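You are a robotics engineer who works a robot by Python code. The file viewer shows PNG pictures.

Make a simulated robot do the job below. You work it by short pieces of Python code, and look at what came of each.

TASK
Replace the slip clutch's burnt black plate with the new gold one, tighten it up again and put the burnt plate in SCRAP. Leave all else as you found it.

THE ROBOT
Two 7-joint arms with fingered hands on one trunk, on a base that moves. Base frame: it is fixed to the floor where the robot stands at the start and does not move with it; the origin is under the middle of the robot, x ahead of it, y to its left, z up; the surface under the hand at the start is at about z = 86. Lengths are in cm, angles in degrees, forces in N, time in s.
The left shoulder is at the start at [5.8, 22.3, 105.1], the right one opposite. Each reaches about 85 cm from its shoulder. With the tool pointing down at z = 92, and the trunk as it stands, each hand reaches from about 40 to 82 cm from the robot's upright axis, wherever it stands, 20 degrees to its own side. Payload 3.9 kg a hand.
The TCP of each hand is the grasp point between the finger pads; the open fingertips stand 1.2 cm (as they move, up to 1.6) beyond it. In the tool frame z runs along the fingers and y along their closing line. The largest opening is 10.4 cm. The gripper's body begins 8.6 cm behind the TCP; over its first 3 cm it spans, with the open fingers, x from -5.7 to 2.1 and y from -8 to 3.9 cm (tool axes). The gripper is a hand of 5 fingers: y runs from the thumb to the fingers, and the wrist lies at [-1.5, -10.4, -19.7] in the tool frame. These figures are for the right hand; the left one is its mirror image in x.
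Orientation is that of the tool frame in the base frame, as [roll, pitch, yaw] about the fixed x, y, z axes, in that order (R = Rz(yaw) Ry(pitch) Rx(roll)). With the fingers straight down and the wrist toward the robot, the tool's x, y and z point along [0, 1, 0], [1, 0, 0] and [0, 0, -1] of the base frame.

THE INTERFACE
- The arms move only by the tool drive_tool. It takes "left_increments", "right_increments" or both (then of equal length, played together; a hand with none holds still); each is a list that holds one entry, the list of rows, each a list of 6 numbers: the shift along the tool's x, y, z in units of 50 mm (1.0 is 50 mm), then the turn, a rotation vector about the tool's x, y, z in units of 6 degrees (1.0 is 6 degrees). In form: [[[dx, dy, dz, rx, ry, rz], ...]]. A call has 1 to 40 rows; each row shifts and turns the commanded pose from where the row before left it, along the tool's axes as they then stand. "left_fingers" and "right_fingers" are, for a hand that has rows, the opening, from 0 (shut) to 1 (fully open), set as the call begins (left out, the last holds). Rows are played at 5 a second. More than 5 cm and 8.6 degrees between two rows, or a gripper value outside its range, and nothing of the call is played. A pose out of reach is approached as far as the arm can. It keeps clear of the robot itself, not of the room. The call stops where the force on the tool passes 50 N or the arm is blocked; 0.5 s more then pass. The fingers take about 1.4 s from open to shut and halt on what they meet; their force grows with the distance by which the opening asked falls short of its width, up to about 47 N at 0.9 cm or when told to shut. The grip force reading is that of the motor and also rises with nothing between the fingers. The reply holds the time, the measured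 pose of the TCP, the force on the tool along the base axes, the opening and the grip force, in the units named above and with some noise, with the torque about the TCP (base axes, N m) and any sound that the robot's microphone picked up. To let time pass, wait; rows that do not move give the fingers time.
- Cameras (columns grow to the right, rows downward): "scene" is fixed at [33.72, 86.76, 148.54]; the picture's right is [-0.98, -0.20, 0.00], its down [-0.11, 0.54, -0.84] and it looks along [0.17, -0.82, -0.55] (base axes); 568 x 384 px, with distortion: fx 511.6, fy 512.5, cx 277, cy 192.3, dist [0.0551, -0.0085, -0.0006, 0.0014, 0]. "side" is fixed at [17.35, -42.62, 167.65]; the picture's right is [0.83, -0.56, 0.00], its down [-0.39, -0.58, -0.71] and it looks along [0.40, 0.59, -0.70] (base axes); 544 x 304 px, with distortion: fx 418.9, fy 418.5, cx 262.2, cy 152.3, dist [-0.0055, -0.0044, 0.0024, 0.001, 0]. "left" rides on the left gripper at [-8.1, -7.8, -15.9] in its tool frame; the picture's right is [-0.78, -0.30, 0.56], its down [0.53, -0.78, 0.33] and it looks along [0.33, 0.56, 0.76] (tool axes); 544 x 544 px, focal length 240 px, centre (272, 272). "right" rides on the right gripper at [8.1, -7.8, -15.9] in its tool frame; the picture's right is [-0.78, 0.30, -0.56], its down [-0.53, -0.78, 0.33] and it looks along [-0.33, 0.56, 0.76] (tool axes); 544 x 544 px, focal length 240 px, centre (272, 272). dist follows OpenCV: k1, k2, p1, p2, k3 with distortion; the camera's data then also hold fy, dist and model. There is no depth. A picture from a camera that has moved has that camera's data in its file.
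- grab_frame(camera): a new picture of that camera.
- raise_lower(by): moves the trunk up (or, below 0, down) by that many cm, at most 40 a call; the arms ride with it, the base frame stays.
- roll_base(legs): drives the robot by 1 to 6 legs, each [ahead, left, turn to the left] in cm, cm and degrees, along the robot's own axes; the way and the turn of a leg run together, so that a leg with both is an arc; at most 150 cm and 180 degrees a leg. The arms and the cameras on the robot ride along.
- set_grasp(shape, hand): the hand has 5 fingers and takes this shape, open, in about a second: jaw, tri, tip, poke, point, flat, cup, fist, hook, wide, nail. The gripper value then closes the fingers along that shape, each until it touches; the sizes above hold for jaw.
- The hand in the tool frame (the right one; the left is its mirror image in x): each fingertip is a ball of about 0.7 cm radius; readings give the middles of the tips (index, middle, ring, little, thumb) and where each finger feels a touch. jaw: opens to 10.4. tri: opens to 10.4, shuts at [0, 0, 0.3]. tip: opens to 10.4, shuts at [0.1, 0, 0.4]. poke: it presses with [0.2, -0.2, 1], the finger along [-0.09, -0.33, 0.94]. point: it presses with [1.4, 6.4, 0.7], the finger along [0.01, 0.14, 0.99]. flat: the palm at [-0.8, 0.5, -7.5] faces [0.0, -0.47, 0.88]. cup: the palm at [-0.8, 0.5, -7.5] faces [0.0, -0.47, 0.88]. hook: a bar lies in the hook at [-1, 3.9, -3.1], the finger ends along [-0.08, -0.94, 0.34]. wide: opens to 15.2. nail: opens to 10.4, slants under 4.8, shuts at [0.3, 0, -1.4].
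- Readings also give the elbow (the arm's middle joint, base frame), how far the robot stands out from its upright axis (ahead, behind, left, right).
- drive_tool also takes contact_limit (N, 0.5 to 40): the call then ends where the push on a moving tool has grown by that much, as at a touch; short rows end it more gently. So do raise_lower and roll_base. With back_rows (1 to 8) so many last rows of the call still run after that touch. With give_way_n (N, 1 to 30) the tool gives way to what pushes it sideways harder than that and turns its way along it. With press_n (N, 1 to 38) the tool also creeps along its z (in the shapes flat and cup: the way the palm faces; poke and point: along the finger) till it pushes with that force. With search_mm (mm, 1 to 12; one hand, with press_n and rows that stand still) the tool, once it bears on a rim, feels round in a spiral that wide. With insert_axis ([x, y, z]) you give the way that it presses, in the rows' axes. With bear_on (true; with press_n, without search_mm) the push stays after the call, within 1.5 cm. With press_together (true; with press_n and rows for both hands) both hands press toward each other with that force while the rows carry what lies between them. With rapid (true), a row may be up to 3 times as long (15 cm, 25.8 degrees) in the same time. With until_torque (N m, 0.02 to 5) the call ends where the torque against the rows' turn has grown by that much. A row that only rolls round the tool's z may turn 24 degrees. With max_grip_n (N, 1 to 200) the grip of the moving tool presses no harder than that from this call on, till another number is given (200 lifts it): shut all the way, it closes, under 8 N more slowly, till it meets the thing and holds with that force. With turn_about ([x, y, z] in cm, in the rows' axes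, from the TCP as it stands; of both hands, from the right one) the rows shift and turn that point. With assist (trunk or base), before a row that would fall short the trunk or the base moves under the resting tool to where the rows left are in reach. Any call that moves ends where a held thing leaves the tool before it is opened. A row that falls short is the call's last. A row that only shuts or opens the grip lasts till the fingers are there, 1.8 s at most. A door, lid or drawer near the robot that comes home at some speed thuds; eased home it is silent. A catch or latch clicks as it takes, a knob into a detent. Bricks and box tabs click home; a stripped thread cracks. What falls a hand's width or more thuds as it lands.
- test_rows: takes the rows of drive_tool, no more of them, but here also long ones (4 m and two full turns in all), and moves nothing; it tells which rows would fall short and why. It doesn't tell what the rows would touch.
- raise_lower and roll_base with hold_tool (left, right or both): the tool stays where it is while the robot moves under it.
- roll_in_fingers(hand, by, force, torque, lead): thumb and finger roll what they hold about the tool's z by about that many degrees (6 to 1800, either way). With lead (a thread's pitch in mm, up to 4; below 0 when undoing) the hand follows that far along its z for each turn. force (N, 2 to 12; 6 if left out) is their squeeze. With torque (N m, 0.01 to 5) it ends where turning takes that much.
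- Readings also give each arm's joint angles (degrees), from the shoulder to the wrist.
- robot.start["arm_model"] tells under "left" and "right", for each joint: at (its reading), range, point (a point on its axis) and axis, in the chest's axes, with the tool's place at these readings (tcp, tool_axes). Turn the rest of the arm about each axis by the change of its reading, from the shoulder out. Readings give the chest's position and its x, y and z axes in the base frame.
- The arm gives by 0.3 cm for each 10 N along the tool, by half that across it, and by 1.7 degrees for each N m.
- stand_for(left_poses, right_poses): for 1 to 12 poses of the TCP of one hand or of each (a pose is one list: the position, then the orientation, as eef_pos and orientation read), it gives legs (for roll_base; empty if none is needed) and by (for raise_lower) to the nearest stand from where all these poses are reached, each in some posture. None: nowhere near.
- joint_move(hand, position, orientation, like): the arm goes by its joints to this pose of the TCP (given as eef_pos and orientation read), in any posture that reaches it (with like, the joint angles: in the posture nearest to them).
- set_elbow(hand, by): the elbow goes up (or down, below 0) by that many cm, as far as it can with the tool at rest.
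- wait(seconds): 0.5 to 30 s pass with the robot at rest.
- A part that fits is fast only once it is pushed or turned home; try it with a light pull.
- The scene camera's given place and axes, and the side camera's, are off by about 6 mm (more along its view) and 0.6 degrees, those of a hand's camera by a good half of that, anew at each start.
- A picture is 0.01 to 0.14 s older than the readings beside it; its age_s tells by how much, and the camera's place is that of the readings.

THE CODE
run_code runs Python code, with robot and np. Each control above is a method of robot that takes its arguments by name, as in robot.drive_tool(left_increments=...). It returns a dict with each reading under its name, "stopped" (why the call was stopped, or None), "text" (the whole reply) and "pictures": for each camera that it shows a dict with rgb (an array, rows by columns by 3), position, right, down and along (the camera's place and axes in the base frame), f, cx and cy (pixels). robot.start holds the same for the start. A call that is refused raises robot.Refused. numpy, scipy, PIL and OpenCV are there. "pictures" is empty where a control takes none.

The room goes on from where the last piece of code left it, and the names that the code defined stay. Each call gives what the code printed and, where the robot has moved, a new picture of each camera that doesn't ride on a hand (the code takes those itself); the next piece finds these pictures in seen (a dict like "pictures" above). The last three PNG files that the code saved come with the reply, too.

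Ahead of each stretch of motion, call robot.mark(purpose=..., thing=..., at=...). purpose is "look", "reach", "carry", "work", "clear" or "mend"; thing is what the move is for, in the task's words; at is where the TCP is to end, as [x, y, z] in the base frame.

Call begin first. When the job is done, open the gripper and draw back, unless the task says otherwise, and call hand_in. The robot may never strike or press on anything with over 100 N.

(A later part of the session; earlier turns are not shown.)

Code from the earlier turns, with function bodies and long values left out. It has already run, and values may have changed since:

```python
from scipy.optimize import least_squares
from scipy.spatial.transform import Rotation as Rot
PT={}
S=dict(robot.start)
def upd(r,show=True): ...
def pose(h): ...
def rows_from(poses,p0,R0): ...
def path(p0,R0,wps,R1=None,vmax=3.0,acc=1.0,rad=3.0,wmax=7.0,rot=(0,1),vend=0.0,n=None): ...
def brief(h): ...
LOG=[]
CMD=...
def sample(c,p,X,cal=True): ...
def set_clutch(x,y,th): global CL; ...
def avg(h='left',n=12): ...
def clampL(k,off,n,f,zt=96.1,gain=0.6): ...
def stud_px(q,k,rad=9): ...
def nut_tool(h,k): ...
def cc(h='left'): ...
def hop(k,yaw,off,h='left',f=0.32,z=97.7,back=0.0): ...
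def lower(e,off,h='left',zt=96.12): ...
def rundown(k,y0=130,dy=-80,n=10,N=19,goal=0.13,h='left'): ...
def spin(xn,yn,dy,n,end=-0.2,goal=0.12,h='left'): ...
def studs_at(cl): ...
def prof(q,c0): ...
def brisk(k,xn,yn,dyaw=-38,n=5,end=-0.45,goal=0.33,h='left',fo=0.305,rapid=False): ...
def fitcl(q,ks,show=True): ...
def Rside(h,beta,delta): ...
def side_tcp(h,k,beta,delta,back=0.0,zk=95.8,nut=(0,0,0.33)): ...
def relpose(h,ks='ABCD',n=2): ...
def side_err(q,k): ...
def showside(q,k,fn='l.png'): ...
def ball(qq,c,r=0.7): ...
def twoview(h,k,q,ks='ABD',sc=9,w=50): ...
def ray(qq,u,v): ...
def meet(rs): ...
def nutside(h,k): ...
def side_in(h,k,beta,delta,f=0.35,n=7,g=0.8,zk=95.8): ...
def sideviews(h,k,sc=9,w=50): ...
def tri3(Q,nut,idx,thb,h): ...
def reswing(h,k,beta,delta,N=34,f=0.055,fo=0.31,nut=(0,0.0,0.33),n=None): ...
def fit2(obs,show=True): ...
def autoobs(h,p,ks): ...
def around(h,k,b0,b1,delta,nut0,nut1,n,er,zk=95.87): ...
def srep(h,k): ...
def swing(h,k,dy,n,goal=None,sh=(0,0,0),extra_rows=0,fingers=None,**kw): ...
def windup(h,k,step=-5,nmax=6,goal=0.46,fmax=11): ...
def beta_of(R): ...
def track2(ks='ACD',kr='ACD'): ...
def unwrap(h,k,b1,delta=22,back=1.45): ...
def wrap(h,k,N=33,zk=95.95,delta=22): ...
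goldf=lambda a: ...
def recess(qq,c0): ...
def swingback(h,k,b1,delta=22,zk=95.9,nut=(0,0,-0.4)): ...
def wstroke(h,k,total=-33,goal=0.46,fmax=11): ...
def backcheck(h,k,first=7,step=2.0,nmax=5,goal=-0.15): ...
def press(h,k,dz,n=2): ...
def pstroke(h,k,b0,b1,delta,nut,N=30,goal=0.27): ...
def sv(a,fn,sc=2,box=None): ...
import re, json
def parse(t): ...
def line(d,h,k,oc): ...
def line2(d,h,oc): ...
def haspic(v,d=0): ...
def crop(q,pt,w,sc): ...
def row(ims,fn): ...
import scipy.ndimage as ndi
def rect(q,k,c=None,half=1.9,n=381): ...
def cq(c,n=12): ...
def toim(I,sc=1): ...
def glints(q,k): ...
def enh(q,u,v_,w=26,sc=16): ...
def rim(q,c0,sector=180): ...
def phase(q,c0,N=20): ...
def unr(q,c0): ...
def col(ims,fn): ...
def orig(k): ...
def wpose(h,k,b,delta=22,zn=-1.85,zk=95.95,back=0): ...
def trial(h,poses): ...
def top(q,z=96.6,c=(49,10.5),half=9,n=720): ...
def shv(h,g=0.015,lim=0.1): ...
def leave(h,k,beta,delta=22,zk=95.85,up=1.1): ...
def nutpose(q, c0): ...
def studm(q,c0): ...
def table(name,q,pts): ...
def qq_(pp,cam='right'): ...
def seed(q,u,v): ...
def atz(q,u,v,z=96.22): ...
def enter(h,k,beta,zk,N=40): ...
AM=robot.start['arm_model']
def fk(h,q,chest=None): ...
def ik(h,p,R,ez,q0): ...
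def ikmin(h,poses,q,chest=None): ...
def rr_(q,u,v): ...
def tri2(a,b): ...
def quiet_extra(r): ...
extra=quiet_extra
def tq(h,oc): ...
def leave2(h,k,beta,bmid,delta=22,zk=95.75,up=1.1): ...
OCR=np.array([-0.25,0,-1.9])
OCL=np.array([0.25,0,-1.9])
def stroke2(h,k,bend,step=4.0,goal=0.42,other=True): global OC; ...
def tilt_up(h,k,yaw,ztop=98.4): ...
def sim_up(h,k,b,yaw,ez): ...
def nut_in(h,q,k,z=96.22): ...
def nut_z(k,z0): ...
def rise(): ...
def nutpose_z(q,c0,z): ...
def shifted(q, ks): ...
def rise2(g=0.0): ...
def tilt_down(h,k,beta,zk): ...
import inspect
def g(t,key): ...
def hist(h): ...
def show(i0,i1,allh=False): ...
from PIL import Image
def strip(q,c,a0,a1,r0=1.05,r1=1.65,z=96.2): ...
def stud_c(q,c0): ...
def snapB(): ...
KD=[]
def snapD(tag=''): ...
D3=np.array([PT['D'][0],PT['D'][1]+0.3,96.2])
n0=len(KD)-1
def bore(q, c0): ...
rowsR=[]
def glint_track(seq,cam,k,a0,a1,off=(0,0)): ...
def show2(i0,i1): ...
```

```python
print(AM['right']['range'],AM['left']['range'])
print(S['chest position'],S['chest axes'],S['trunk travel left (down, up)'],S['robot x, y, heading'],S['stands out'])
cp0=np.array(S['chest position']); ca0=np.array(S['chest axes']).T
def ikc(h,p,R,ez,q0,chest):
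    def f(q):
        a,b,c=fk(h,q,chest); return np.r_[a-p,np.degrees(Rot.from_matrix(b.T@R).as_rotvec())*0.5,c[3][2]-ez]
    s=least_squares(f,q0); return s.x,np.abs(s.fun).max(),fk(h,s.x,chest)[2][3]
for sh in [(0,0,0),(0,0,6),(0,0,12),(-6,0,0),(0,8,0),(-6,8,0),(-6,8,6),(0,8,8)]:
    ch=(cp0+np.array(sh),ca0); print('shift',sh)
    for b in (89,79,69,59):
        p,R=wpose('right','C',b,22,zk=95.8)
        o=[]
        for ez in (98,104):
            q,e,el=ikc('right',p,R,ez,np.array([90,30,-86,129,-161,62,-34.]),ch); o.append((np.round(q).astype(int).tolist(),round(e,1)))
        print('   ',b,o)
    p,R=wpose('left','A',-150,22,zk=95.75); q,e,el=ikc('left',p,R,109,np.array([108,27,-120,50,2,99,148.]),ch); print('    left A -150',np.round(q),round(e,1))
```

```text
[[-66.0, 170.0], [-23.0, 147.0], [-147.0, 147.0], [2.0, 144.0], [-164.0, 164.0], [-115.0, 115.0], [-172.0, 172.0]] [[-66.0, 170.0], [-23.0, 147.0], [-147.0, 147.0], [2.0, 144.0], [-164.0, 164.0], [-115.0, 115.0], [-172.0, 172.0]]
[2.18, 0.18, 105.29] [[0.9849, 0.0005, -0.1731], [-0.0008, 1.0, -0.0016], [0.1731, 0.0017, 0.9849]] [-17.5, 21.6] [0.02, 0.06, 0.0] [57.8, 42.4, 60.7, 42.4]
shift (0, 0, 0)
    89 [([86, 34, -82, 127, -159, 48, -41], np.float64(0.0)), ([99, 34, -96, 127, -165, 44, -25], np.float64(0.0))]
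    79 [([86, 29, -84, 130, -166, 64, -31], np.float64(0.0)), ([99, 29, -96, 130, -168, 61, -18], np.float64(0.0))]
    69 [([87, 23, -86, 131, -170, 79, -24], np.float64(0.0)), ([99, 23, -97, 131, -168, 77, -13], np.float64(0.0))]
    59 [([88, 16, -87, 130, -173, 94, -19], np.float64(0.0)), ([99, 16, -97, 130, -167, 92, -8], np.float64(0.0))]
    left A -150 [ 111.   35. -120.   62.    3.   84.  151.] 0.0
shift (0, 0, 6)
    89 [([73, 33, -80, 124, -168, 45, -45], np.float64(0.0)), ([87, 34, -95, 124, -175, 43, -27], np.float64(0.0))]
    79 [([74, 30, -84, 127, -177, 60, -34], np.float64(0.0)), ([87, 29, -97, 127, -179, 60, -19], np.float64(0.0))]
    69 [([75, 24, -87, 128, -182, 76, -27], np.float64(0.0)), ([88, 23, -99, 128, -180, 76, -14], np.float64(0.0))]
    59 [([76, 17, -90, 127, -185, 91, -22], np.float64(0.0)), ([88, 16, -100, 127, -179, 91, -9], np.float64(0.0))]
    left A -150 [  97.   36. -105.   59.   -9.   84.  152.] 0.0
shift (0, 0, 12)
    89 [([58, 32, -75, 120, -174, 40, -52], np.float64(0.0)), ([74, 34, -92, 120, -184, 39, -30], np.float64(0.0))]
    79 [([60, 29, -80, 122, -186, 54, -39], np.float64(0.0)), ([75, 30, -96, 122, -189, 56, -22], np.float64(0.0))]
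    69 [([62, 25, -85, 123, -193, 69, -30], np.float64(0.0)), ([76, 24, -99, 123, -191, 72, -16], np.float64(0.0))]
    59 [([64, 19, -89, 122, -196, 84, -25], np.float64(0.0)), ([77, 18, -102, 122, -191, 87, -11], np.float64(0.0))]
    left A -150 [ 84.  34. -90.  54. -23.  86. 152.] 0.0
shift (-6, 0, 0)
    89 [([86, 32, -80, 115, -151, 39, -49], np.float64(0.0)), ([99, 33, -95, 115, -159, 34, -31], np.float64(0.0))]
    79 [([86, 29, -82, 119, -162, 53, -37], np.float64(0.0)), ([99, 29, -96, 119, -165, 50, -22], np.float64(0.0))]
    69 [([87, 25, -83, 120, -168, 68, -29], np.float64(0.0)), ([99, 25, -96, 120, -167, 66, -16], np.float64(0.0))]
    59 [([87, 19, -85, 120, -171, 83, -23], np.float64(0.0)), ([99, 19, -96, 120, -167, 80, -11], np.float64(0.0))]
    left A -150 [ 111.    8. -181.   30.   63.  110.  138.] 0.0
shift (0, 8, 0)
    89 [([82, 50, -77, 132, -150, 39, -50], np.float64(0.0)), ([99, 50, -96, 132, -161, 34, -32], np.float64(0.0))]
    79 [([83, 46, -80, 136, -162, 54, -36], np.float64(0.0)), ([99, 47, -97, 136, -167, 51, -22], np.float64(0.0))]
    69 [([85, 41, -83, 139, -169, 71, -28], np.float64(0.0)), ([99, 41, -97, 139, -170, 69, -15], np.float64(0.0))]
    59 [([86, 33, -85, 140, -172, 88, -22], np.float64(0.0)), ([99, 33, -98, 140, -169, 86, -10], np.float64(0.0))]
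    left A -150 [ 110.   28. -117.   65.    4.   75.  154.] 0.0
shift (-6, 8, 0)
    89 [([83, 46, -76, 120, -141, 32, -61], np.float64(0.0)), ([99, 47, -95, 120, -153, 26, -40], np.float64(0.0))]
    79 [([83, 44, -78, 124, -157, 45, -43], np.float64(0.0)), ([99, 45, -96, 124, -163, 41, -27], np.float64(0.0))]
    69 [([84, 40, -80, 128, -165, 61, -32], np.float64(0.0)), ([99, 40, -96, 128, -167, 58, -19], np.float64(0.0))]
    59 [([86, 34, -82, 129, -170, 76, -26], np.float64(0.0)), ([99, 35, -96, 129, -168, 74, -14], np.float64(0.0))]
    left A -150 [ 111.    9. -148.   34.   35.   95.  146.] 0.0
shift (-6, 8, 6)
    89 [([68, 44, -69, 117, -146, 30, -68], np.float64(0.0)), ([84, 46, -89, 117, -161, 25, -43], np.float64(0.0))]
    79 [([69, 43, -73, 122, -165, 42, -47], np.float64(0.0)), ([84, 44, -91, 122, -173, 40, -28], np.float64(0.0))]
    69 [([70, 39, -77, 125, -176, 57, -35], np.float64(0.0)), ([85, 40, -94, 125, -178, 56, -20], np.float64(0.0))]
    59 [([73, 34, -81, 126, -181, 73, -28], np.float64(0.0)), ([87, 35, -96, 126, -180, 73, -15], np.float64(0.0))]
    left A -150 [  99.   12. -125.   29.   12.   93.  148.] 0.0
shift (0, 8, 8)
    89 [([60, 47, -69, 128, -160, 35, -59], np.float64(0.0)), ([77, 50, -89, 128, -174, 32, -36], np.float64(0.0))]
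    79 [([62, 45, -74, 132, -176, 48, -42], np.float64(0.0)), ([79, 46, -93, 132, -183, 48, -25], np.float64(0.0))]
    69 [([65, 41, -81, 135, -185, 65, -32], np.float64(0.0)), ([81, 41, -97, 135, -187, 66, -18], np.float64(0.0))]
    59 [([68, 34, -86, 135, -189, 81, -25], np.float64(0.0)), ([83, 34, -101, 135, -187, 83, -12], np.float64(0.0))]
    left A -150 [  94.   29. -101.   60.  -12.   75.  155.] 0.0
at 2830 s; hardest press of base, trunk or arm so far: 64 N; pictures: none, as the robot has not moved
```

```python
show2(512,520); print('..'); show2(533,542)
for d in (26,30,34):
    for b in (92,82,72,62):
        p,R=wpose('right','C',b,d,zk=95.8); o=[]
        for ez in (99,103,108):
            q,e,el=ikc('right',p,R,ez,np.array([90,30,-86,129,-161,62,-34.]),(cp0,ca0)); o.append(np.round(q[[3,4,5]]).astype(int).tolist())
        print(d,b,o)
```

```text
512 2459.2 l [45.9, 11.6, 95.2] b -94 d 22 g 39.9 F [-3.7, -1.7, -0.1] J [138, 68, -141, 126, 35, 4, 132] el [17, 52, 112] 
512 2459.2 r [45.3, 6.4, 96.9] b 82 d 23 g 0.0 F [-0.8, -0.2, -0.1] J [78, 36, -71, 133, -157, 60, -45] el [32, -40, 95] 
513 2462.6 l [52.1, 14.3, 97.0] b -121 d 22 g 0.0 F [0.3, -0.4, -0.1] J [122, 52, -127, 86, 6, 52, 158] el [26, 47, 112] 
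513 2462.6 r [45.3, 6.4, 96.9] b 82 d 23 g 0.1 F [0.0, -0.3, -0.2] J [77, 36, -71, 133, -157, 60, -45] el [31, -40, 95] 
514 2464.3 l [52.1, 14.3, 97.0] b -121 d 22 g 0.1 F [0.4, -0.8, -0.5] J [122, 52, -127, 86, 6, 52, 158] el [26, 47, 112] 
514 2464.3 r [45.4, 8.7, 95.8] b 81 d 22 g 0.1 F [-0.1, 0.3, 0.6] J [75, 31, -72, 131, -163, 63, -44] el [33, -37, 94] 
515 2465.5 l [52.1, 14.3, 97.0] b -121 d 22 g 0.0 F [0.1, -0.1, 0.2] J [122, 52, -127, 86, 6, 52, 158] el [26, 47, 112] 
515 2465.5 r [45.5, 9.8, 95.5] b 81 d 22 g 9.4 F [2.3, -2.5, 1.0] J [75, 28, -73, 130, -164, 64, -44] el [33, -36, 93] 
516 2466.4 l [52.1, 14.3, 97.0] b -121 d 22 g 0.0 F [-0.3, 0.5, -0.7] J [122, 52, -127, 86, 6, 52, 158] el [26, 47, 112] 
516 2466.4 r [45.6, 10.0, 95.4] b 81 d 22 g 40.2 F [4.8, -2.4, 0.6] J [75, 28, -73, 129, -164, 64, -44] el [33, -36, 93] 
517 2467.7 l [51.2, 12.8, 95.7] b -121 d 22 g 0.1 F [-0.3, -0.9, -0.8] J [120, 52, -126, 90, 6, 48, 157] el [26, 47, 111] 
517 2467.7 r [45.6, 10.0, 95.4] b 81 d 22 g 40.0 F [3.9, -2.0, 0.2] J [75, 28, -73, 129, -164, 64, -44] el [33, -36, 94] 
518 2468.9 l [50.8, 12.0, 95.4] b -121 d 22 g 10.2 F [3.0, 2.4, 0.7] J [120, 52, -126, 92, 6, 46, 157] el [26, 47, 111] 
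518 2468.9 r [45.6, 10.0, 95.4] b 81 d 22 g 39.9 F [3.4, -3.2, 0.0] J [75, 28, -73, 130, -164, 64, -44] el [33, -36, 94] 
519 2469.8 l [50.8, 11.8, 95.3] b -121 d 22 g 39.8 F [3.2, 2.3, 0.1] J [120, 52, -126, 92, 6, 45, 156] el [26, 47, 112] 
519 2469.8 r [45.6, 10.0, 95.4] b 81 d 22 g 40.4 F [4.4, -2.7, 0.2] J [75, 28, -73, 130, -164, 64, -44] el [33, -36, 94] 
..
533 2481.8 l [50.0, 12.5, 95.1] b -148 d 22 g 39.5 F [-1.3, -0.2, -1.4] J [112, 36, -122, 65, 4, 82, 151] el [33, 40, 110] 
533 2481.8 r [45.2, 10.2, 95.4] b 89 d 23 g 40.2 F [-1.8, 3.7, 0.4] J [88, 34, -85, 127, -160, 48, -38] el [33, -38, 100] 
534 2482.7 l [49.9, 12.5, 95.2] b -152 d 22 g 40.6 F [-4.2, 0.7, -3.0] J [111, 34, -121, 61, 4, 86, 150] el [34, 39, 110] 
534 2482.7 r [45.2, 10.2, 95.4] b 89 d 23 g 39.6 F [-1.4, 4.2, 0.1] J [88, 34, -85, 127, -160, 48, -38] el [33, -38, 100] 
535 2483.5 l [49.9, 12.4, 95.2] b -155 d 22 g 39.9 F [-1.7, -2.1, 0.0] J [109, 32, -121, 57, 3, 91, 150] el [34, 38, 109] 
535 2483.5 r [45.2, 10.2, 95.4] b 89 d 23 g 39.9 F [-1.7, 4.7, 0.6] J [88, 33, -85, 127, -160, 48, -38] el [34, -38, 100] 
536 2484.4 l [49.8, 12.7, 95.2] b -159 d 22 g 40.1 F [-1.8, -0.3, 0.0] J [108, 29, -120, 53, 2, 96, 149] el [35, 37, 109] 
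536 2484.4 r [45.2, 10.2, 95.4] b 89 d 23 g 39.5 F [-1.1, 3.6, 0.5] J [88, 33, -85, 127, -160, 48, -38] el [34, -38, 100] 
537 2485.0 l [49.8, 12.8, 95.1] b -163 d 22 g 39.7 F [-2.2, -0.3, -1.3] J [107, 26, -120, 49, 2, 100, 148] el [36, 35, 108] 
537 2485.0 r [45.2, 10.2, 95.4] b 89 d 23 g 40.0 F [-1.0, 4.4, 0.0] J [88, 33, -85, 127, -160, 48, -38] el [34, -38, 100] 
538 2485.6 l [49.6, 12.9, 95.2] b -166 d 22 g 40.3 F [0.6, 0.3, -3.1] J [106, 24, -120, 45, 1, 105, 147] el [36, 34, 108] 
538 2485.6 r [45.2, 10.2, 95.4] b 89 d 23 g 39.9 F [-2.5, 4.6, 0.9] J [88, 33, -85, 127, -160, 48, -38] el [34, -38, 100] 
539 2486.3 l [49.8, 12.8, 95.2] b -163 d 22 g 40.2 F [1.5, 0.2, -1.0] J [108, 27, -120, 49, 2, 100, 148] el [36, 36, 108] 
539 2486.3 r [45.2, 10.2, 95.4] b 89 d 23 g 39.9 F [-2.2, 4.5, -0.3] J [88, 33, -85, 127, -160, 48, -38] el [34, -39, 100] 
540 2488.0 l [49.5, 12.6, 95.1] b -163 d 22 g 40.1 F [-4.4, -1.9, -1.8] J [108, 27, -120, 50, 2, 99, 148] el [35, 36, 109] 
540 2488.0 r [45.5, 8.8, 95.9] b 88 d 26 g 0.1 F [0.7, -0.9, 0.4] J [91, 35, -86, 128, -155, 50, -40] el [34, -40, 101] 
541 2489.3 l [49.5, 12.6, 95.1] b -162 d 22 g 40.0 F [-3.1, -0.8, -1.8] J [108, 27, -120, 50, 2, 99, 148] el [35, 36, 109] 
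541 2489.3 r [45.5, 9.4, 95.3] b 88 d 26 g 10.2 F [2.4, -1.6, -0.1] J [91, 34, -87, 127, -157, 50, -39] el [34, -39, 101] 
26 92 [[125, -150, 47], [125, -154, 43], [125, -160, 39]]
26 82 [[129, -159, 61], [129, -160, 59], [129, -163, 56]]
26 72 [[130, -164, 77], [130, -163, 75], [130, -162, 72]]
26 62 [[130, -167, 92], [130, -164, 90], [130, -160, 87]]
30 92 [[125, -146, 51], [125, -148, 47], [125, -152, 42]]
30 82 [[128, -154, 65], [128, -155, 62], [128, -156, 58]]
30 72 [[129, -160, 80], [129, -158, 77], [129, -157, 73]]
30 62 [[129, -163, 94], [129, -159, 91], [129, -155, 87]]
34 92 [[125, -142, 56], [125, -143, 51], [125, -146, 45]]
34 82 [[127, -150, 69], [127, -150, 65], [127, -150, 60]]
34 72 [[128, -155, 83], [128, -153, 79], [128, -152, 75]]
34 62 [[128, -159, 96], [128, -155, 93], [128, -151, 88]]
at 2830 s; hardest press of base, trunk or arm so far: 64 N; pictures: none, as the robot has not moved
```

```python
def drive2(pl,pr,fl=None,fr=None,**kw):
    rl=rows_from(pl,*CMD['left']); rr=rows_from(pr,*CMD['right']); n=max(len(rl),len(rr))
    rl=rl+[[0.0]*6]*(n-len(rl)); rr=rr+[[0.0]*6]*(n-len(rr)); a={'left_increments':[rl],'right_increments':[rr]}
    if fl is not None: a['left_fingers']=fl
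    if fr is not None: a['right_fingers']=fr
    r=upd(robot.drive_tool(**a,**kw)); LOG.append(r['text'])
    for h,ps in (('left',pl),('right',pr)):
        brief(h)
        if r['stopped']: CMD[h]=pose(h)
        elif ps: CMD[h]=(np.array(ps[-1][0],float),ps[-1][1]); print('    err',np.round(pose(h)[0]-CMD[h][0],2))
        print('    J',S[h+'_joint angles'],'elbow',S[h+'_elbow'])
    extra(r); return r
OC=OCL
stroke2('left','D',-82,6,goal=0.7)
track2('AC','AC')
pl=leave('left','A',-124,22,zk=95.75)
pr=leave('right','C',90,30,zk=95.8)
print(len(pl),len(pr),trial('left',pl),trial('right',pr))
for q,ez in ikmin('right',pr,np.array(S['right_joint angles'],float)): print(q,ez)
for q,ez in ikmin('left',pl,np.array(S['left_joint angles'],float))[::3]: print(q,ez)
print([np.round(p[0],1).tolist() for p in pr])
```

```text
D b -84.6 T 0.37 F [1.7 1.6 0.8] g 40 elbow 108 J5 25 | other T 0.07  
  D b -81.9 T 0.07 F [ 2.5  2.  -0.1] g 40 elbow 107 J5 22 | other T 0.14  
clutch [48.52 10.84 36.04] cam [-0.1  -0.11 -0.01  0.05 -0.05 -0.01  0.01  0.1  -0.11 -0.03 -0.   -0.01] cost 3.1
    moved [ 0.7  -2.62 -3.16]
13 11 every row is in reach
left fingertips at the last pose, as now bent (base frame): [[52.7, 14.3, 97.1], [55.9, 19.5, 98.2], [56.2, 20.5, 96.9], [56.6, 21.4, 96.0], [51.9, 14.8, 97.1]] every row is in reach
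right fingertips at the last pose, as now bent (base frame): [[45.4, 7.0, 97.3], [45.2, 1.1, 99.2], [44.9, -0.2, 98.1], [44.8, -1.2, 97.3], [44.3, 6.9, 97.2]]
[ 125.   25. -130.   97. -125.  -21.  -55.] 116.2
[ 125.   25. -131.   97. -125.  -22.  -54.] 116.4
[ 126.   25. -132.   97. -126.  -23.  -53.] 116.8
[ 127.   25. -134.   96. -127.  -25.  -51.] 117.4
[ 129.   26. -135.   96. -127.  -25.  -50.] 118.1
[ 130.   31. -131.  104. -123.  -14.  -55.] 118.1
[ 121.   38. -114.  112. -120.    6.  -63.] 113.4
[ 106.   42.  -95.  119. -128.   26.  -61.] 107.4
[ 103.   41.  -90.  126. -138.   39.  -51.] 106.1
[ 101.   39.  -89.  128. -143.   46.  -46.] 105.4
[ 101.   39.  -89.  128. -144.   46.  -45.] 105.1
[ 122.   77. -121.  133.   26.  -14.  140.] 107.1
[ 136.   79. -134.  133.   40.  -11.  127.] 107.9
[ 162.   49. -175.  119.   65.   30.  113.] 122.7
[ 145.   35. -171.   93.   50.   59.  129.] 122.5
[ 137.   30. -167.   81.   47.   69.  131.] 120.2
[[50.9, 8.5, 95.7], [51.1, 8.1, 95.8], [51.3, 7.6, 96.1], [51.7, 6.8, 96.6], [52.0, 6.1, 97.4], [51.0, 5.6, 98.2], [49.4, 5.7, 98.2], [47.8, 5.8, 98.3], [46.2, 5.9, 98.2], [45.5, 6.5, 97.5], [45.4, 6.8, 97.1]]
at 2831 s; hardest press of base, trunk or arm so far: 64 N; pictures: scene, side
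```

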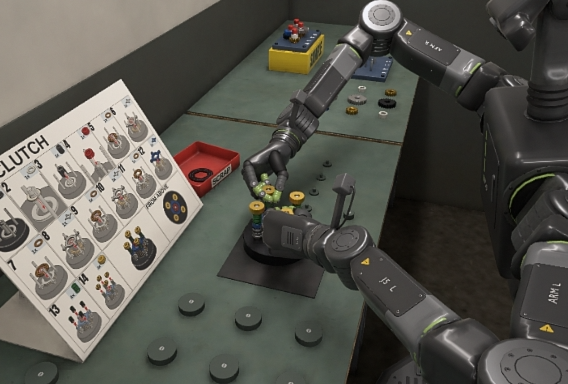

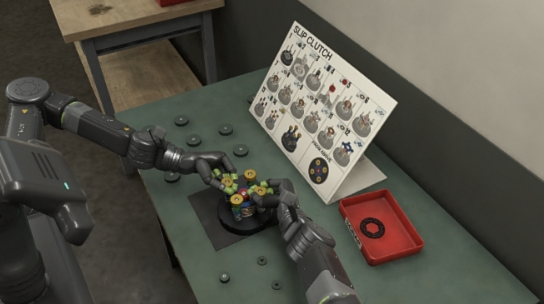

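```python
robot.mark(purpose='reach', thing='clutch nuts', at=[float(v) for v in np.round(pr[-1][0],1)])
r=drive2(pl,pr,0.3,0.3)
track2('ABCD','ABCD')
print('C in right',np.round(nutside('right','C'),2),'A in left',np.round(nutside('left','A'),2))
ql=cq('left',6); qr=cq('right',6)
C3=np.array([CL[0],CL[1],95.5])
row([crop(ql,C3,90,3),crop(qr,C3,90,3)],'/tmp/a.png')
o=table('L',ql,{k:PT[k] for k in 'ABCD'})+table('R',qr,{k:PT[k] for k in 'ABCD'})
```

```text
left t 2836.0 pos [52.72, 14.32, 96.85] ori [-179.5, 68.2, 56.4] F [0.5, -0.2, 0.6] T [0.01, 0.02, 0.0] gap 3.22 grip 0.1 stopped None
    err [ 0.14 -0.33  0.15]
    J [65.7, 43.4, -36.5, 81.1, 123.4, -74.5, 15.9] elbow [27.08, 44.25, 92.46]
right t 2836.0 pos [45.51, 6.9, 96.99] ori [179.8, -60.1, 90.6] F [-0.3, 0.1, 0.2] T [-0.01, 0.01, 0.0] gap 3.43 grip 0.1 stopped None
    err [ 0.08  0.11 -0.09]
    J [102.1, 39.0, -91.4, 128.3, -145.5, 44.6, -43.2] elbow [32.65, -41.53, 105.94]
clutch [48.49 10.85 35.46] cam [-0.05 -0.08  0.    0.03 -0.03  0.    0.01  0.2   0.01 -0.09  0.02 -0.03] cost 29.6
    moved [ 0.68 -2.61 -3.75]
C in right [-0.22 -0.27  2.01] A in left [ 0.42 -0.15  1.78]
L A c [51.63 13.13] r 1.36 k 1.11 cen -0.193 far 0.077 near -0.467 lat -0.00 area 0.271  d(far) 0.211  d(len) 0.214
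L B c [50.7   7.48] r 1.37 k 1.51 cen -0.250 far -0.038 near -0.448 lat -0.01 area 0.204  d(far) 0.231  d(len) 0.246
L C c [45.12  8.51] r 1.39 k 1.52 cen -0.202 far 0.057 near -0.435 lat 0.02 area 0.235  d(far) 0.167  d(len) 0.190
L D c [46.09 14.15] r 1.38 k 1.13 cen -0.100 far 0.173 near -0.365 lat -0.01 area 0.274  d(far) 0.121  d(len) 0.214
R A c [51.89 13.25] r 1.39 k 1.37 cen -0.002 far 0.260 near -0.270 lat -0.03 area 0.235  d(far) 0.037  d(len) 0.183
R B c [50.99  7.71] r 1.45 k 1.08 cen -0.241 far 0.282 near -0.735 lat -0.14 area 0.704  d(far) 0.026  d(len) -0.219
R C c [45.55  8.7 ] r 1.41 k 0.89 cen -0.115 far 0.167 near -0.410 lat 0.02 area 0.292  d(far) 0.161  d(len) 0.228
R D c [46.41 14.2 ] r 1.43 k 1.22 cen -0.077 far 0.198 near -0.387 lat 0.01 area 0.276  d(far) 0.091  d(len) 0.159
at 2836 s; hardest press of base, trunk or arm so far: 64 N; pictures: scene, side, a.png
```

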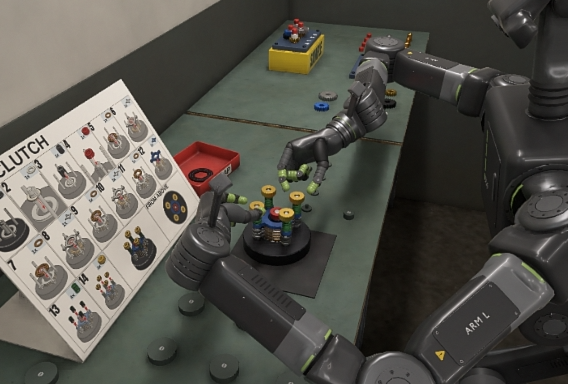

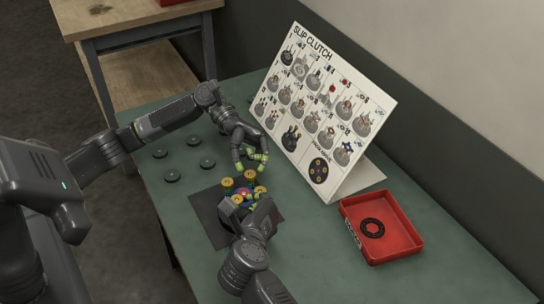

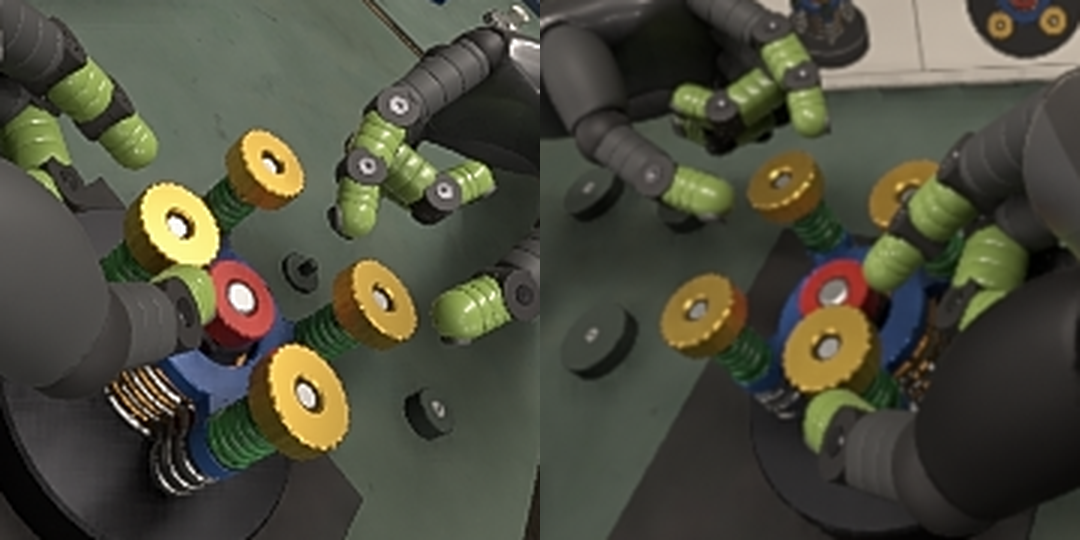

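```python
cp0=np.array(S['chest position']); ca0=np.array(S['chest axes']).T
print(LOG[-1])
for d in (22,28):
  for b in (-120,-135,-150,-163):
    p,R=wpose('left','A',b,d,zk=95.75); o=[]
    for ez in (94,98,102,106):
        q,e,el=ikc('left',p,R,ez,np.array(S['left_joint angles'],float),(cp0,ca0)); o.append(np.round(q[[2,4,5,6]]).astype(int).tolist())
    print(d,b,o,np.round(el))
for i in (586,587,588,589,591,594,604,605,606,607):
    print(i,g(LOG[i],'left_eef_pos'),g(LOG[i],'left_orientation'),g(LOG[i],'left_joint angles'),g(LOG[i],'left_elbow'))
for i in (322,323,338): print(i,g(LOG[i],'left_eef_pos'),g(LOG[i],'left_orientation'),g(LOG[i],'left_joint angles'),g(LOG[i],'left_elbow'))
```

```text
clock: 2836.0
left_eef_pos: [52.72, 14.32, 96.85]
left_orientation: [-179.5, 68.2, 56.4]
left_force: [0.5, -0.2, 0.6]
left_torque: [0.01, 0.02, 0.0]
left_finger_gap: 3.22
left_grasp_force: 0.1
left_shape: tip
left_fingertips: [[0.02, 2.28, 0.34], [0.92, -0.4, -4.68], [2.58, -0.65, -5.49], [3.61, -0.97, -6.23], [-0.02, -2.38, 0.27]]
left_joint angles: [65.7, 43.4, -36.5, 81.1, 123.4, -74.5, 15.9]
left_elbow: [27.08, 44.25, 92.46]
right_eef_pos: [45.51, 6.9, 96.99]
right_orientation: [179.8, -60.1, 90.6]
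right_force: [-0.3, 0.1, 0.2]
right_torque: [-0.01, 0.01, 0.0]
right_finger_gap: 3.43
right_grasp_force: 0.1
right_shape: tip
right_fingertips: [[0.02, 2.28, 0.33], [-0.81, -0.25, -4.85], [-2.51, -0.72, -5.5], [-3.55, -0.75, -6.1], [0.01, -2.27, 0.31]]
right_joint angles: [102.1, 39.0, -91.4, 128.3, -145.5, 44.6, -43.2]
right_elbow: [32.65, -41.53, 105.94]
left joints allow a turn about the tool's z of: [80.0, -120.0]
right joints allow a turn about the tool's z of: [360.0, -170.0]
trunk travel left (down, up): [-17.5, 21.6]
robot x, y, heading: [0.01, 0.05, 0.0]
stands out: [61.2, 42.3, 51.7, 47.6]
chest position: [1.98, 0.09, 105.65]
chest axes: [[0.9856, 0.0005, -0.1692], [-0.0007, 1.0, -0.0007], [0.1692, 0.0008, 0.9856]]
hardest press of base, trunk or arm so far: 64 N
stops so far: 1
22 -120 [[-47, 128, -60, 17], [-64, 139, -53, 9], [-83, 152, -49, 1], [-102, 167, -46, -10]] [ 25.  48. 106.]
22 -135 [[-47, 131, -78, 7], [-65, 144, -72, 0], [-84, 156, -68, -8], [-103, 170, -66, -16]] [ 29.  45. 106.]
22 -150 [[-42, 127, -99, 0], [-64, 143, -92, -7], [-84, 157, -88, -14], [-104, 171, -85, -22]] [ 33.  40. 106.]
22 -163 [[-23, 108, -122, -4], [-57, 135, -111, -12], [-83, 155, -105, -20], [-108, 173, -103, -29]] [ 36.  35. 106.]
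28 -120 [[-45, 120, -62, 19], [-61, 131, -55, 14], [-80, 143, -49, 6], [-99, 156, -45, -3]] [ 25.  49. 106.]
28 -135 [[-45, 125, -80, 8], [-62, 137, -73, 2], [-80, 149, -68, -5], [-99, 162, -64, -14]] [ 29.  45. 106.]
28 -150 [[-40, 122, -99, 0], [-60, 137, -92, -7], [-80, 150, -86, -14], [-99, 164, -83, -22]] [ 33.  41. 106.]
28 -163 [[-23, 105, -121, -6], [-54, 130, -109, -13], [-78, 148, -103, -20], [-102, 165, -99, -29]] [ 35.  36. 106.]
586 [45.75, 11.76, 95.28] [-179.8, 67.4, 86.3] [136.8, 68.4, -140.2, 126.3, 33.1, 3.1, 133.6] [17.18, 52.2, 111.62]
587 [46.11, 13.1, 95.81] [-179.9, 67.3, 101.7] [120.3, 76.5, -119.0, 136.5, 22.4, -20.9, 144.9] [15.07, 53.78, 107.14]
588 [46.12, 13.09, 95.79] [-179.9, 67.2, 101.6] [99.8, 77.9, -97.2, 136.3, 31.5, -23.1, 133.2] [14.85, 54.0, 105.06]
589 [45.76, 13.22, 98.46] [-180.0, -0.9, 111.4] [133.4, 36.1, -100.2, 121.2, 82.3, -94.4, 102.4] [28.81, 40.1, 119.9]
591 [46.07, 13.85, 96.35] [-180.0, -0.8, 111.4] [130.8, 37.3, -102.7, 122.9, 78.6, -92.4, 103.7] [29.31, 40.54, 119.13]
594 [45.98, 13.75, 97.45] [179.0, 0.4, -157.4] [137.9, 11.1, -124.3, 87.4, 124.6, -109.2, 170.1] [31.52, 26.95, 124.95]
604 [46.17, 14.05, 96.15] [179.6, -0.9, 112.7] [139.6, 33.8, -114.8, 122.7, 81.7, -83.5, 107.3] [27.68, 39.23, 123.68]
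605 [45.5, 15.61, 96.9] [179.9, 68.2, 105.7] [110.4, 82.4, -109.5, 138.1, 24.5, -22.8, 141.1] [11.52, 54.64, 106.36]
606 [46.19, 13.64, 95.68] [179.9, 68.2, 105.8] [104.9, 77.4, -106.7, 137.8, 14.9, -26.6, 149.9] [14.58, 53.81, 106.41]
607 [46.42, 12.45, 95.21] [179.8, 68.2, 105.7] [106.7, 74.2, -109.4, 137.8, 10.7, -29.1, 154.9] [16.23, 53.44, 106.88]
322 [51.84, 8.61, 96.05] [179.9, -0.3, 124.4] [125.1, 22.2, -101.1, 103.2, 78.5, -98.3, 111.0] [34.0, 32.91, 118.27]
323 [52.01, 8.68, 96.14] [-180.0, -0.1, 82.9] [123.1, 36.0, -97.9, 111.1, 75.0, -75.4, 71.3] [31.2, 40.04, 115.74]
338 [51.95, 8.58, 96.05] [-179.1, -0.2, 53.0] [117.7, 41.4, -93.3, 106.7, 87.0, -63.2, 32.2] [30.09, 42.5, 113.2]
at 2836 s; hardest press of base, trunk or arm so far: 64 N; pictures: none, as the robot has not moved
```

```python
r=upd(robot.set_elbow(hand='left',by=9.5)); LOG.append(r['text']); print(S['left_joint angles'],S['left_elbow'],r['stopped'])
def enter_ps(h,k,beta,zk,delta=22):
    s=1 if h=='right' else -1; er=pose(h)[0]-CMD[h][0]; n0=nutside(h,k); print('nut',np.round(n0,2),'er',np.round(er,2))
    ps=[]
    for nz,w in ((1.2,0.7),(0.3,1),(-0.4,1)):
        t,R=side_tcp(h,k,beta,delta,zk=zk,nut=(-0.2*s+(1-w)*(n0[0]+0.2*s),(1-w)*n0[1],nz)); ps.append((t-0.8*er,R))
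    return ps
set_clutch(48.50,10.85,36.0)
track2('ACD','CD')
robot.mark(purpose='reach', thing='clutch nuts', at=[45.4,9.9,95.0])
r=drive2(enter_ps('left','A',-124,95.75),enter_ps('right','C',90,95.8,30),0.3,0.3,contact_limit=6)
print('C in right',np.round(nutside('right','C'),2),'A in left',np.round(nutside('left','A'),2))
ql=cq('left',6); qr=cq('right',6)
row([crop(ql,C3,90,3),crop(qr,C3,90,3)],'/tmp/a.png')
```

```text
[90.6, 53.7, -80.0, 80.8, 153.2, -60.6, -1.3] [26.44, 47.9, 102.35] None
clutch [48.54 10.89 35.65] cam [-0.12 -0.06 -0.01  0.03 -0.05 -0.    0.02  0.18 -0.03 -0.06  0.   -0.  ] cost 3.1
    moved [ 0.72 -2.56 -3.55]
nut [ 0.42 -0.16  1.76] er [ 0.17 -0.29  0.15]
nut [-0.19 -0.21  2.03] er [ 0.08  0.11 -0.1 ]
left t 2839.1 pos [51.73, 12.88, 95.74] ori [-180.0, 68.1, 55.9] F [0.4, 0.0, 0.4] T [-0.02, 0.0, -0.01] gap 3.22 grip 0.0 stopped None
    err [ 0.32 -0.21  0.07]
    J [86.4, 53.9, -75.2, 85.2, 149.0, -58.0, 1.7] elbow [26.5, 47.78, 100.65]
right t 2839.1 pos [45.0, 9.08, 95.84] ori [179.8, -60.1, 90.6] F [-1.1, 0.8, -0.1] T [0.01, 0.02, 0.0] gap 3.43 grip 0.1 stopped None
    err [-0.23  0.16 -0.01]
    J [99.8, 34.8, -91.0, 127.5, -149.2, 47.6, -41.0] elbow [33.85, -39.45, 104.79]
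C in right [-0.29  0.29 -0.43] A in left [ 0.06 -0.14 -0.32]
at 2839 s; hardest press of base, trunk or arm so far: 64 N; pictures: scene, side, a.png
```

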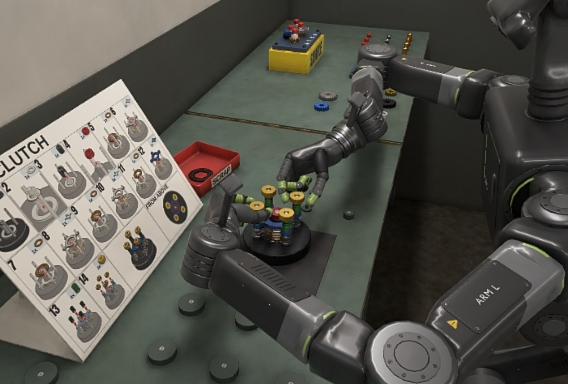

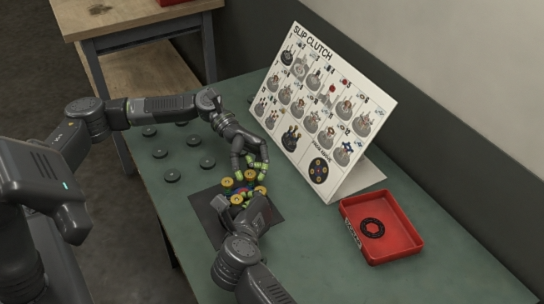

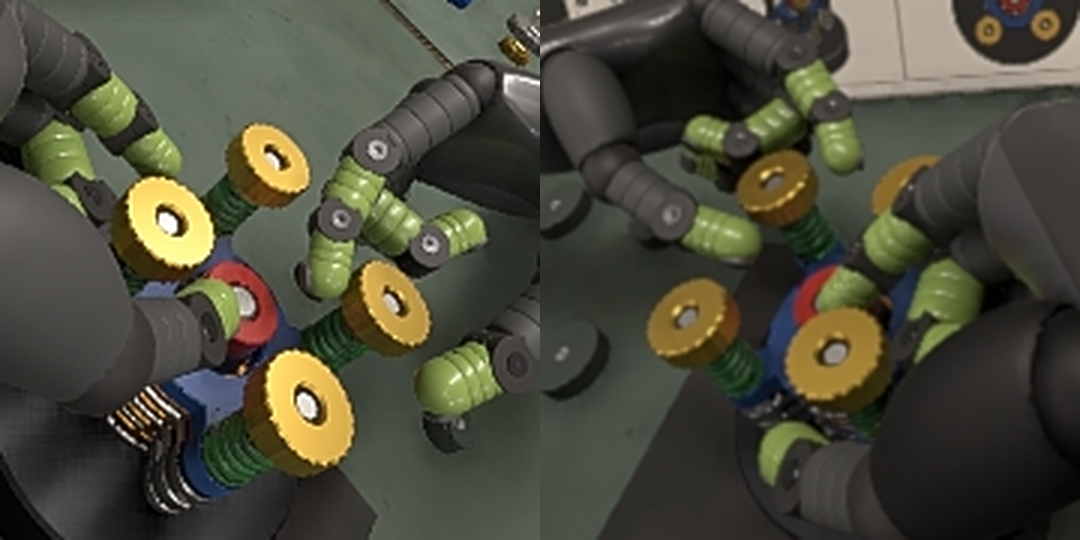

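```python
KA=[]
def snap(L,h,tag=''):
    a=cq('left',5); b=cq('right',5); L.append((beta_of(pose(h)[1]),tq(h,OCL if h=='left' else OCR),a,b,tag))
snap(KA,'left','open')
OC=OCR; wrap('right','C',N=40,zk=95.8,delta=30)
OC=OCL; wrap('left','A',N=40,zk=95.75)
snap(KA,'left','closed')
print(S['left_joint angles'],S['left_elbow'],S['right_joint angles'],S['right_elbow'],tq('right',OCR))
row([crop(KA[-1][2],C3,90,3),crop(KA[-1][3],C3,90,3)],'/tmp/a.png')
```

```text
nut before [-0.29  0.29 -0.43]
right t 2840.3 pos [45.27, 10.18, 95.06] ori [179.8, -60.1, 90.7] F [0.3, -1.6, 0.2] T [0.06, 0.02, 0.05] gap 1.68 grip 6.4 stopped None
    err [-0.16  0.14 -0.07]
right t 2841.3 pos [45.25, 10.28, 94.97] ori [179.6, -60.1, 90.9] F [1.2, 4.0, 0.6] T [-0.07, -0.02, -0.03] gap 1.4 grip 40.1 stopped None
    err [-0.18  0.11 -0.09]
  >> beta 90.4 Tnut -0.05 Ftool [2.5 1.2 3.2] g 40.1 tips [0.31, 0.52, -0.01] [0.27, -0.82, 0.12] touch [[0.23, 1.43, -1.31], [-0.56, 0.83, -3.16], -, -, [0.18, -0.98, -1.36]] nut [-0.14  0.03 -1.9 ]
    nut before [ 0.03 -0.12 -0.29]
left t 2842.6 pos [50.96, 11.76, 95.38] ori [-180.0, 68.1, 55.9] F [2.3, 2.7, 1.0] T [-0.02, 0.08, -0.05] gap 1.59 grip 10.0 stopped None
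    err [ 0.29 -0.19  0.11]
left t 2843.4 pos [50.67, 11.66, 95.29] ori [179.6, 68.2, 55.4] F [3.0, 1.7, -0.3] T [-0.14, -0.11, -0.06] gap 1.39 grip 40.0 stopped None
    err [ 0.07 -0.18  0.08]
  >> beta -124.2 Tnut -0.03 Ftool [ 1.4  1.5 -2.8] g 40.0 tips [-0.33, 0.26, -0.03] [-0.28, -0.89, 0.1] touch [[-0.25, 0.82, -0.93], [0.73, 0.29, -3.3], -, -, [-0.19, -1.23, -1.37]] nut [ 0.24  0.05 -1.98]
[82.5, 53.5, -71.3, 88.2, 145.5, -56.1, 4.0] [25.99, 47.31, 99.43] [97.8, 32.3, -91.2, 125.9, -151.7, 48.3, -40.3] [34.46, -37.97, 103.97] -0.022695170808109746
at 2843 s; hardest press of base, trunk or arm so far: 64 N; pictures: scene, side, a.png
```

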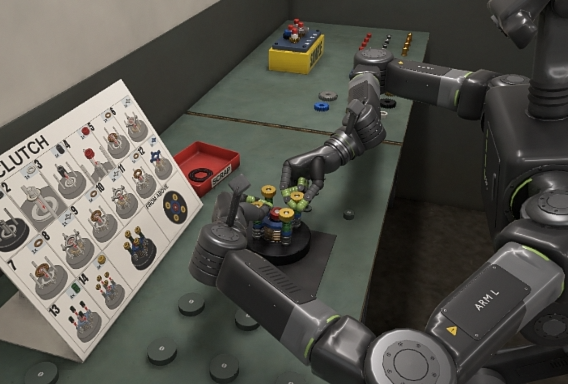

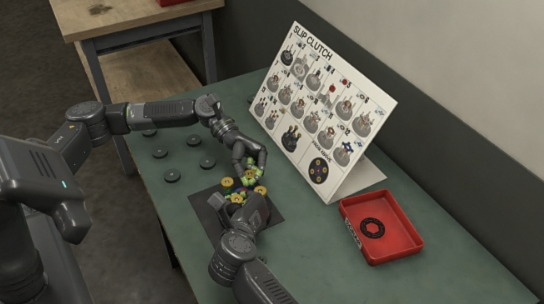

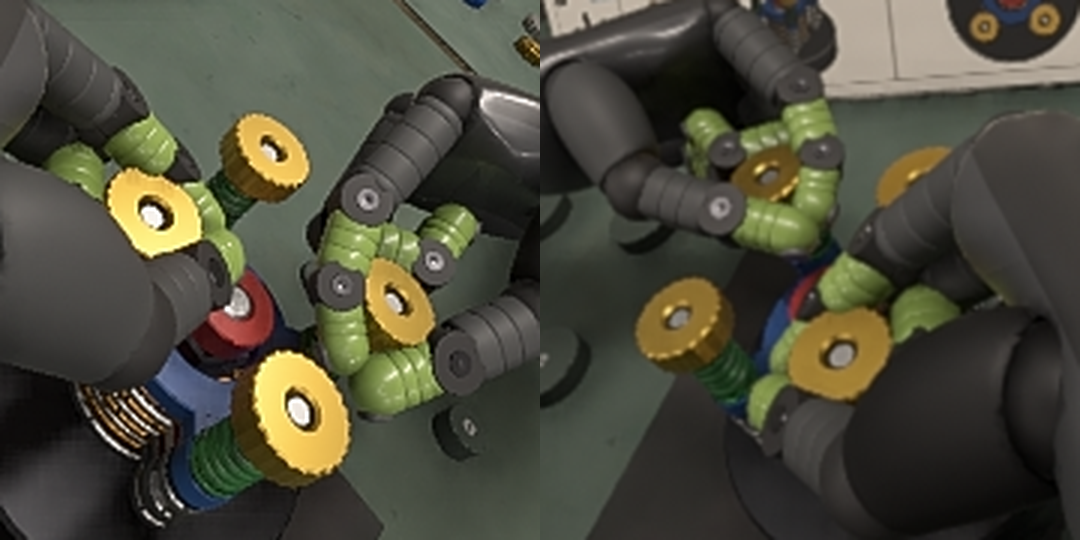

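```python
robot.mark(purpose='work', thing='clutch nut', at=[49.9,12.3,95.2])
OC=OCL
for b in np.arange(-128,-161,-4.0):
    T=stroke2('left','A',b,4.2,goal=0.48); snap(KA,'left')
    if T>0.47 or S['stopped'] or S['left_elbow'][2]<97: break
A3=np.array([PT['A'][0],PT['A'][1],96.2])
ims=[crop(k[3],A3,18,6) for k in KA]
row(ims[:6],'/tmp/a.png')
if len(ims)>6: row(ims[5:],'/tmp/b.png')
print(S['left_joint angles'],S['left_elbow'])
```

```text
A b -127.7 T 0.07 F [ 0.7  1.6 -1.5] g 40 elbow 99 J5 146 | other T -0.01  
  A b -131.8 T 0.12 F [ 0.9  2.8 -0.6] g 40 elbow 99 J5 147 | other T 0.00  
  A b -135.8 T 0.08 F [-0.   1.8 -0.3] g 39 elbow 99 J5 147 | other T -0.03  
  A b -139.9 T 0.12 F [ 0.7  1.8 -1.4] g 40 elbow 99 J5 146 | other T -0.02  
  A b -143.6 T 0.14 F [ 0.6  0.9 -1.7] g 40 elbow 98 J5 146 | other T -0.04  
  A b -148.0 T 0.08 F [-0.1  0.4 -0.9] g 40 elbow 99 J5 146 | other T 0.05  
  A b -152.0 T 0.09 F [ 0.3 -0.2 -1.8] g 40 elbow 99 J5 146 | other T -0.03  
  A b -155.9 T 0.14 F [ 0.6  1.3 -3.3] g 41 elbow 99 J5 146 | other T -0.04  
  A b -159.7 T 0.09 F [ 3.5  2.8 -3.6] g 40 elbow 99 J5 145 | other T 0.00  
[87.0, 29.7, -68.2, 51.9, 145.4, -102.4, -11.9] [34.48, 36.92, 99.48]
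at 2850 s; hardest press of base, trunk or arm so far: 64 N; pictures: scene, side, a.png, b.png
```

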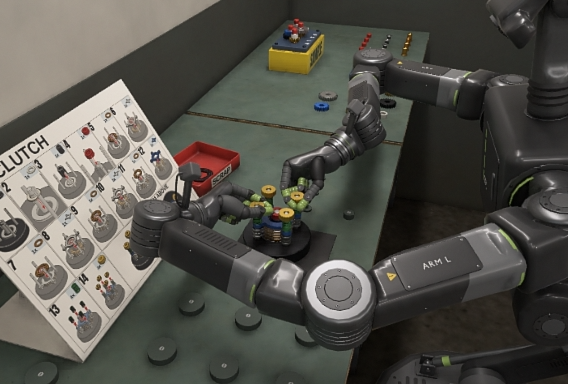

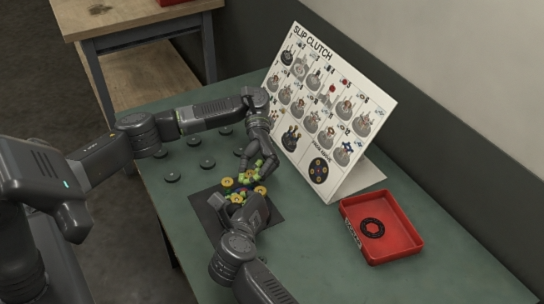

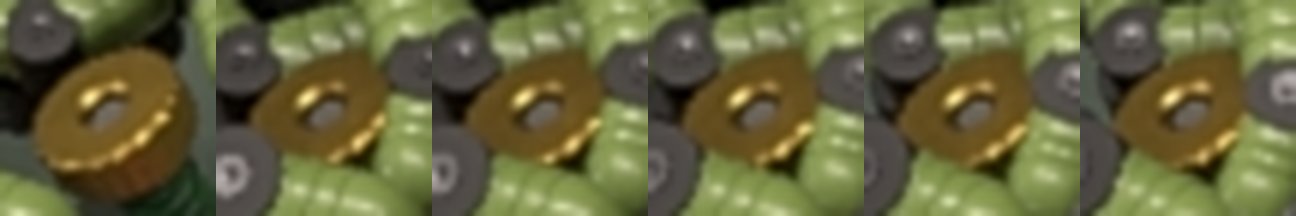

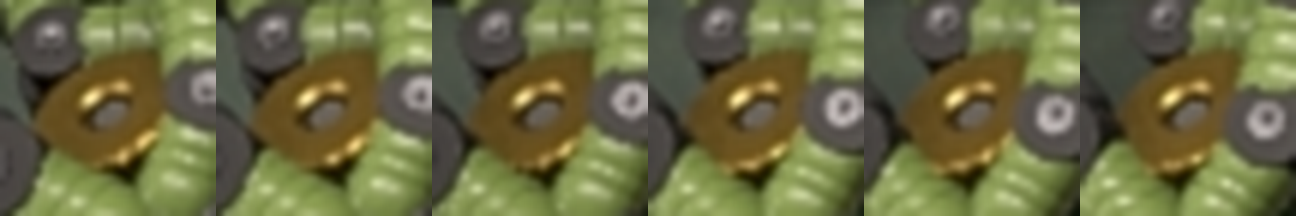

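```python
Image.fromarray(glint_track(KA,3,'A',170,310,(0.2,0.1))).save('/tmp/a.png')
print([phase(k[2],PT['A'])[1:3] for k in KA])
```

```text
-124.1 -0.0 [51.8  13.37] [216.3, 237.0, 259.3]
-124.2 -0.03 [51.82 13.33] [184.8, 211.5, 232.2, 255.0, 272.5]
-127.7 0.07 [51.82 13.33] [173.8, 180.8, 210.0, 230.2, 253.2, 266.7]
-131.8 0.12 [51.8  13.33] [176.8, 195.5, 224.7, 247.0, 262.3]
-135.8 0.08 [51.8  13.33] [172.5, 192.7, 220.3, 242.2, 256.8]
-139.9 0.12 [51.8  13.29] [184.7, 213.3, 232.8, 249.2]
-143.6 0.14 [51.78 13.29] [183.2, 209.0, 228.5, 246.8, 284.2]
-148.0 0.08 [51.78 13.29] [176.3, 224.0, 242.0, 282.7]
-152.0 0.09 [51.78 13.29] [197.8, 219.2, 236.5, 263.8]
-155.9 0.14 [51.78 13.29] [213.8, 231.5, 258.8, 304.2]
-159.7 0.09 [51.8  13.29] [208.7, 226.0, 253.7, 301.8]
[(np.float64(4.4), np.float64(0.003)), (np.float64(9.3), np.float64(0.006)), (np.float64(7.8), np.float64(0.004)), (np.float64(6.6), np.float64(0.001)), (np.float64(6.5), np.float64(0.003)), (np.float64(16.0), np.float64(0.008)), (np.float64(15.9), np.float64(0.006)), (np.float64(11.6), np.float64(0.009)), (np.float64(7.0), np.float64(0.013)), (np.float64(4.2), np.float64(0.006)), (np.float64(0.5), np.float64(0.013))]
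at 2850 s; hardest press of base, trunk or arm so far: 64 N; pictures: a.png
```

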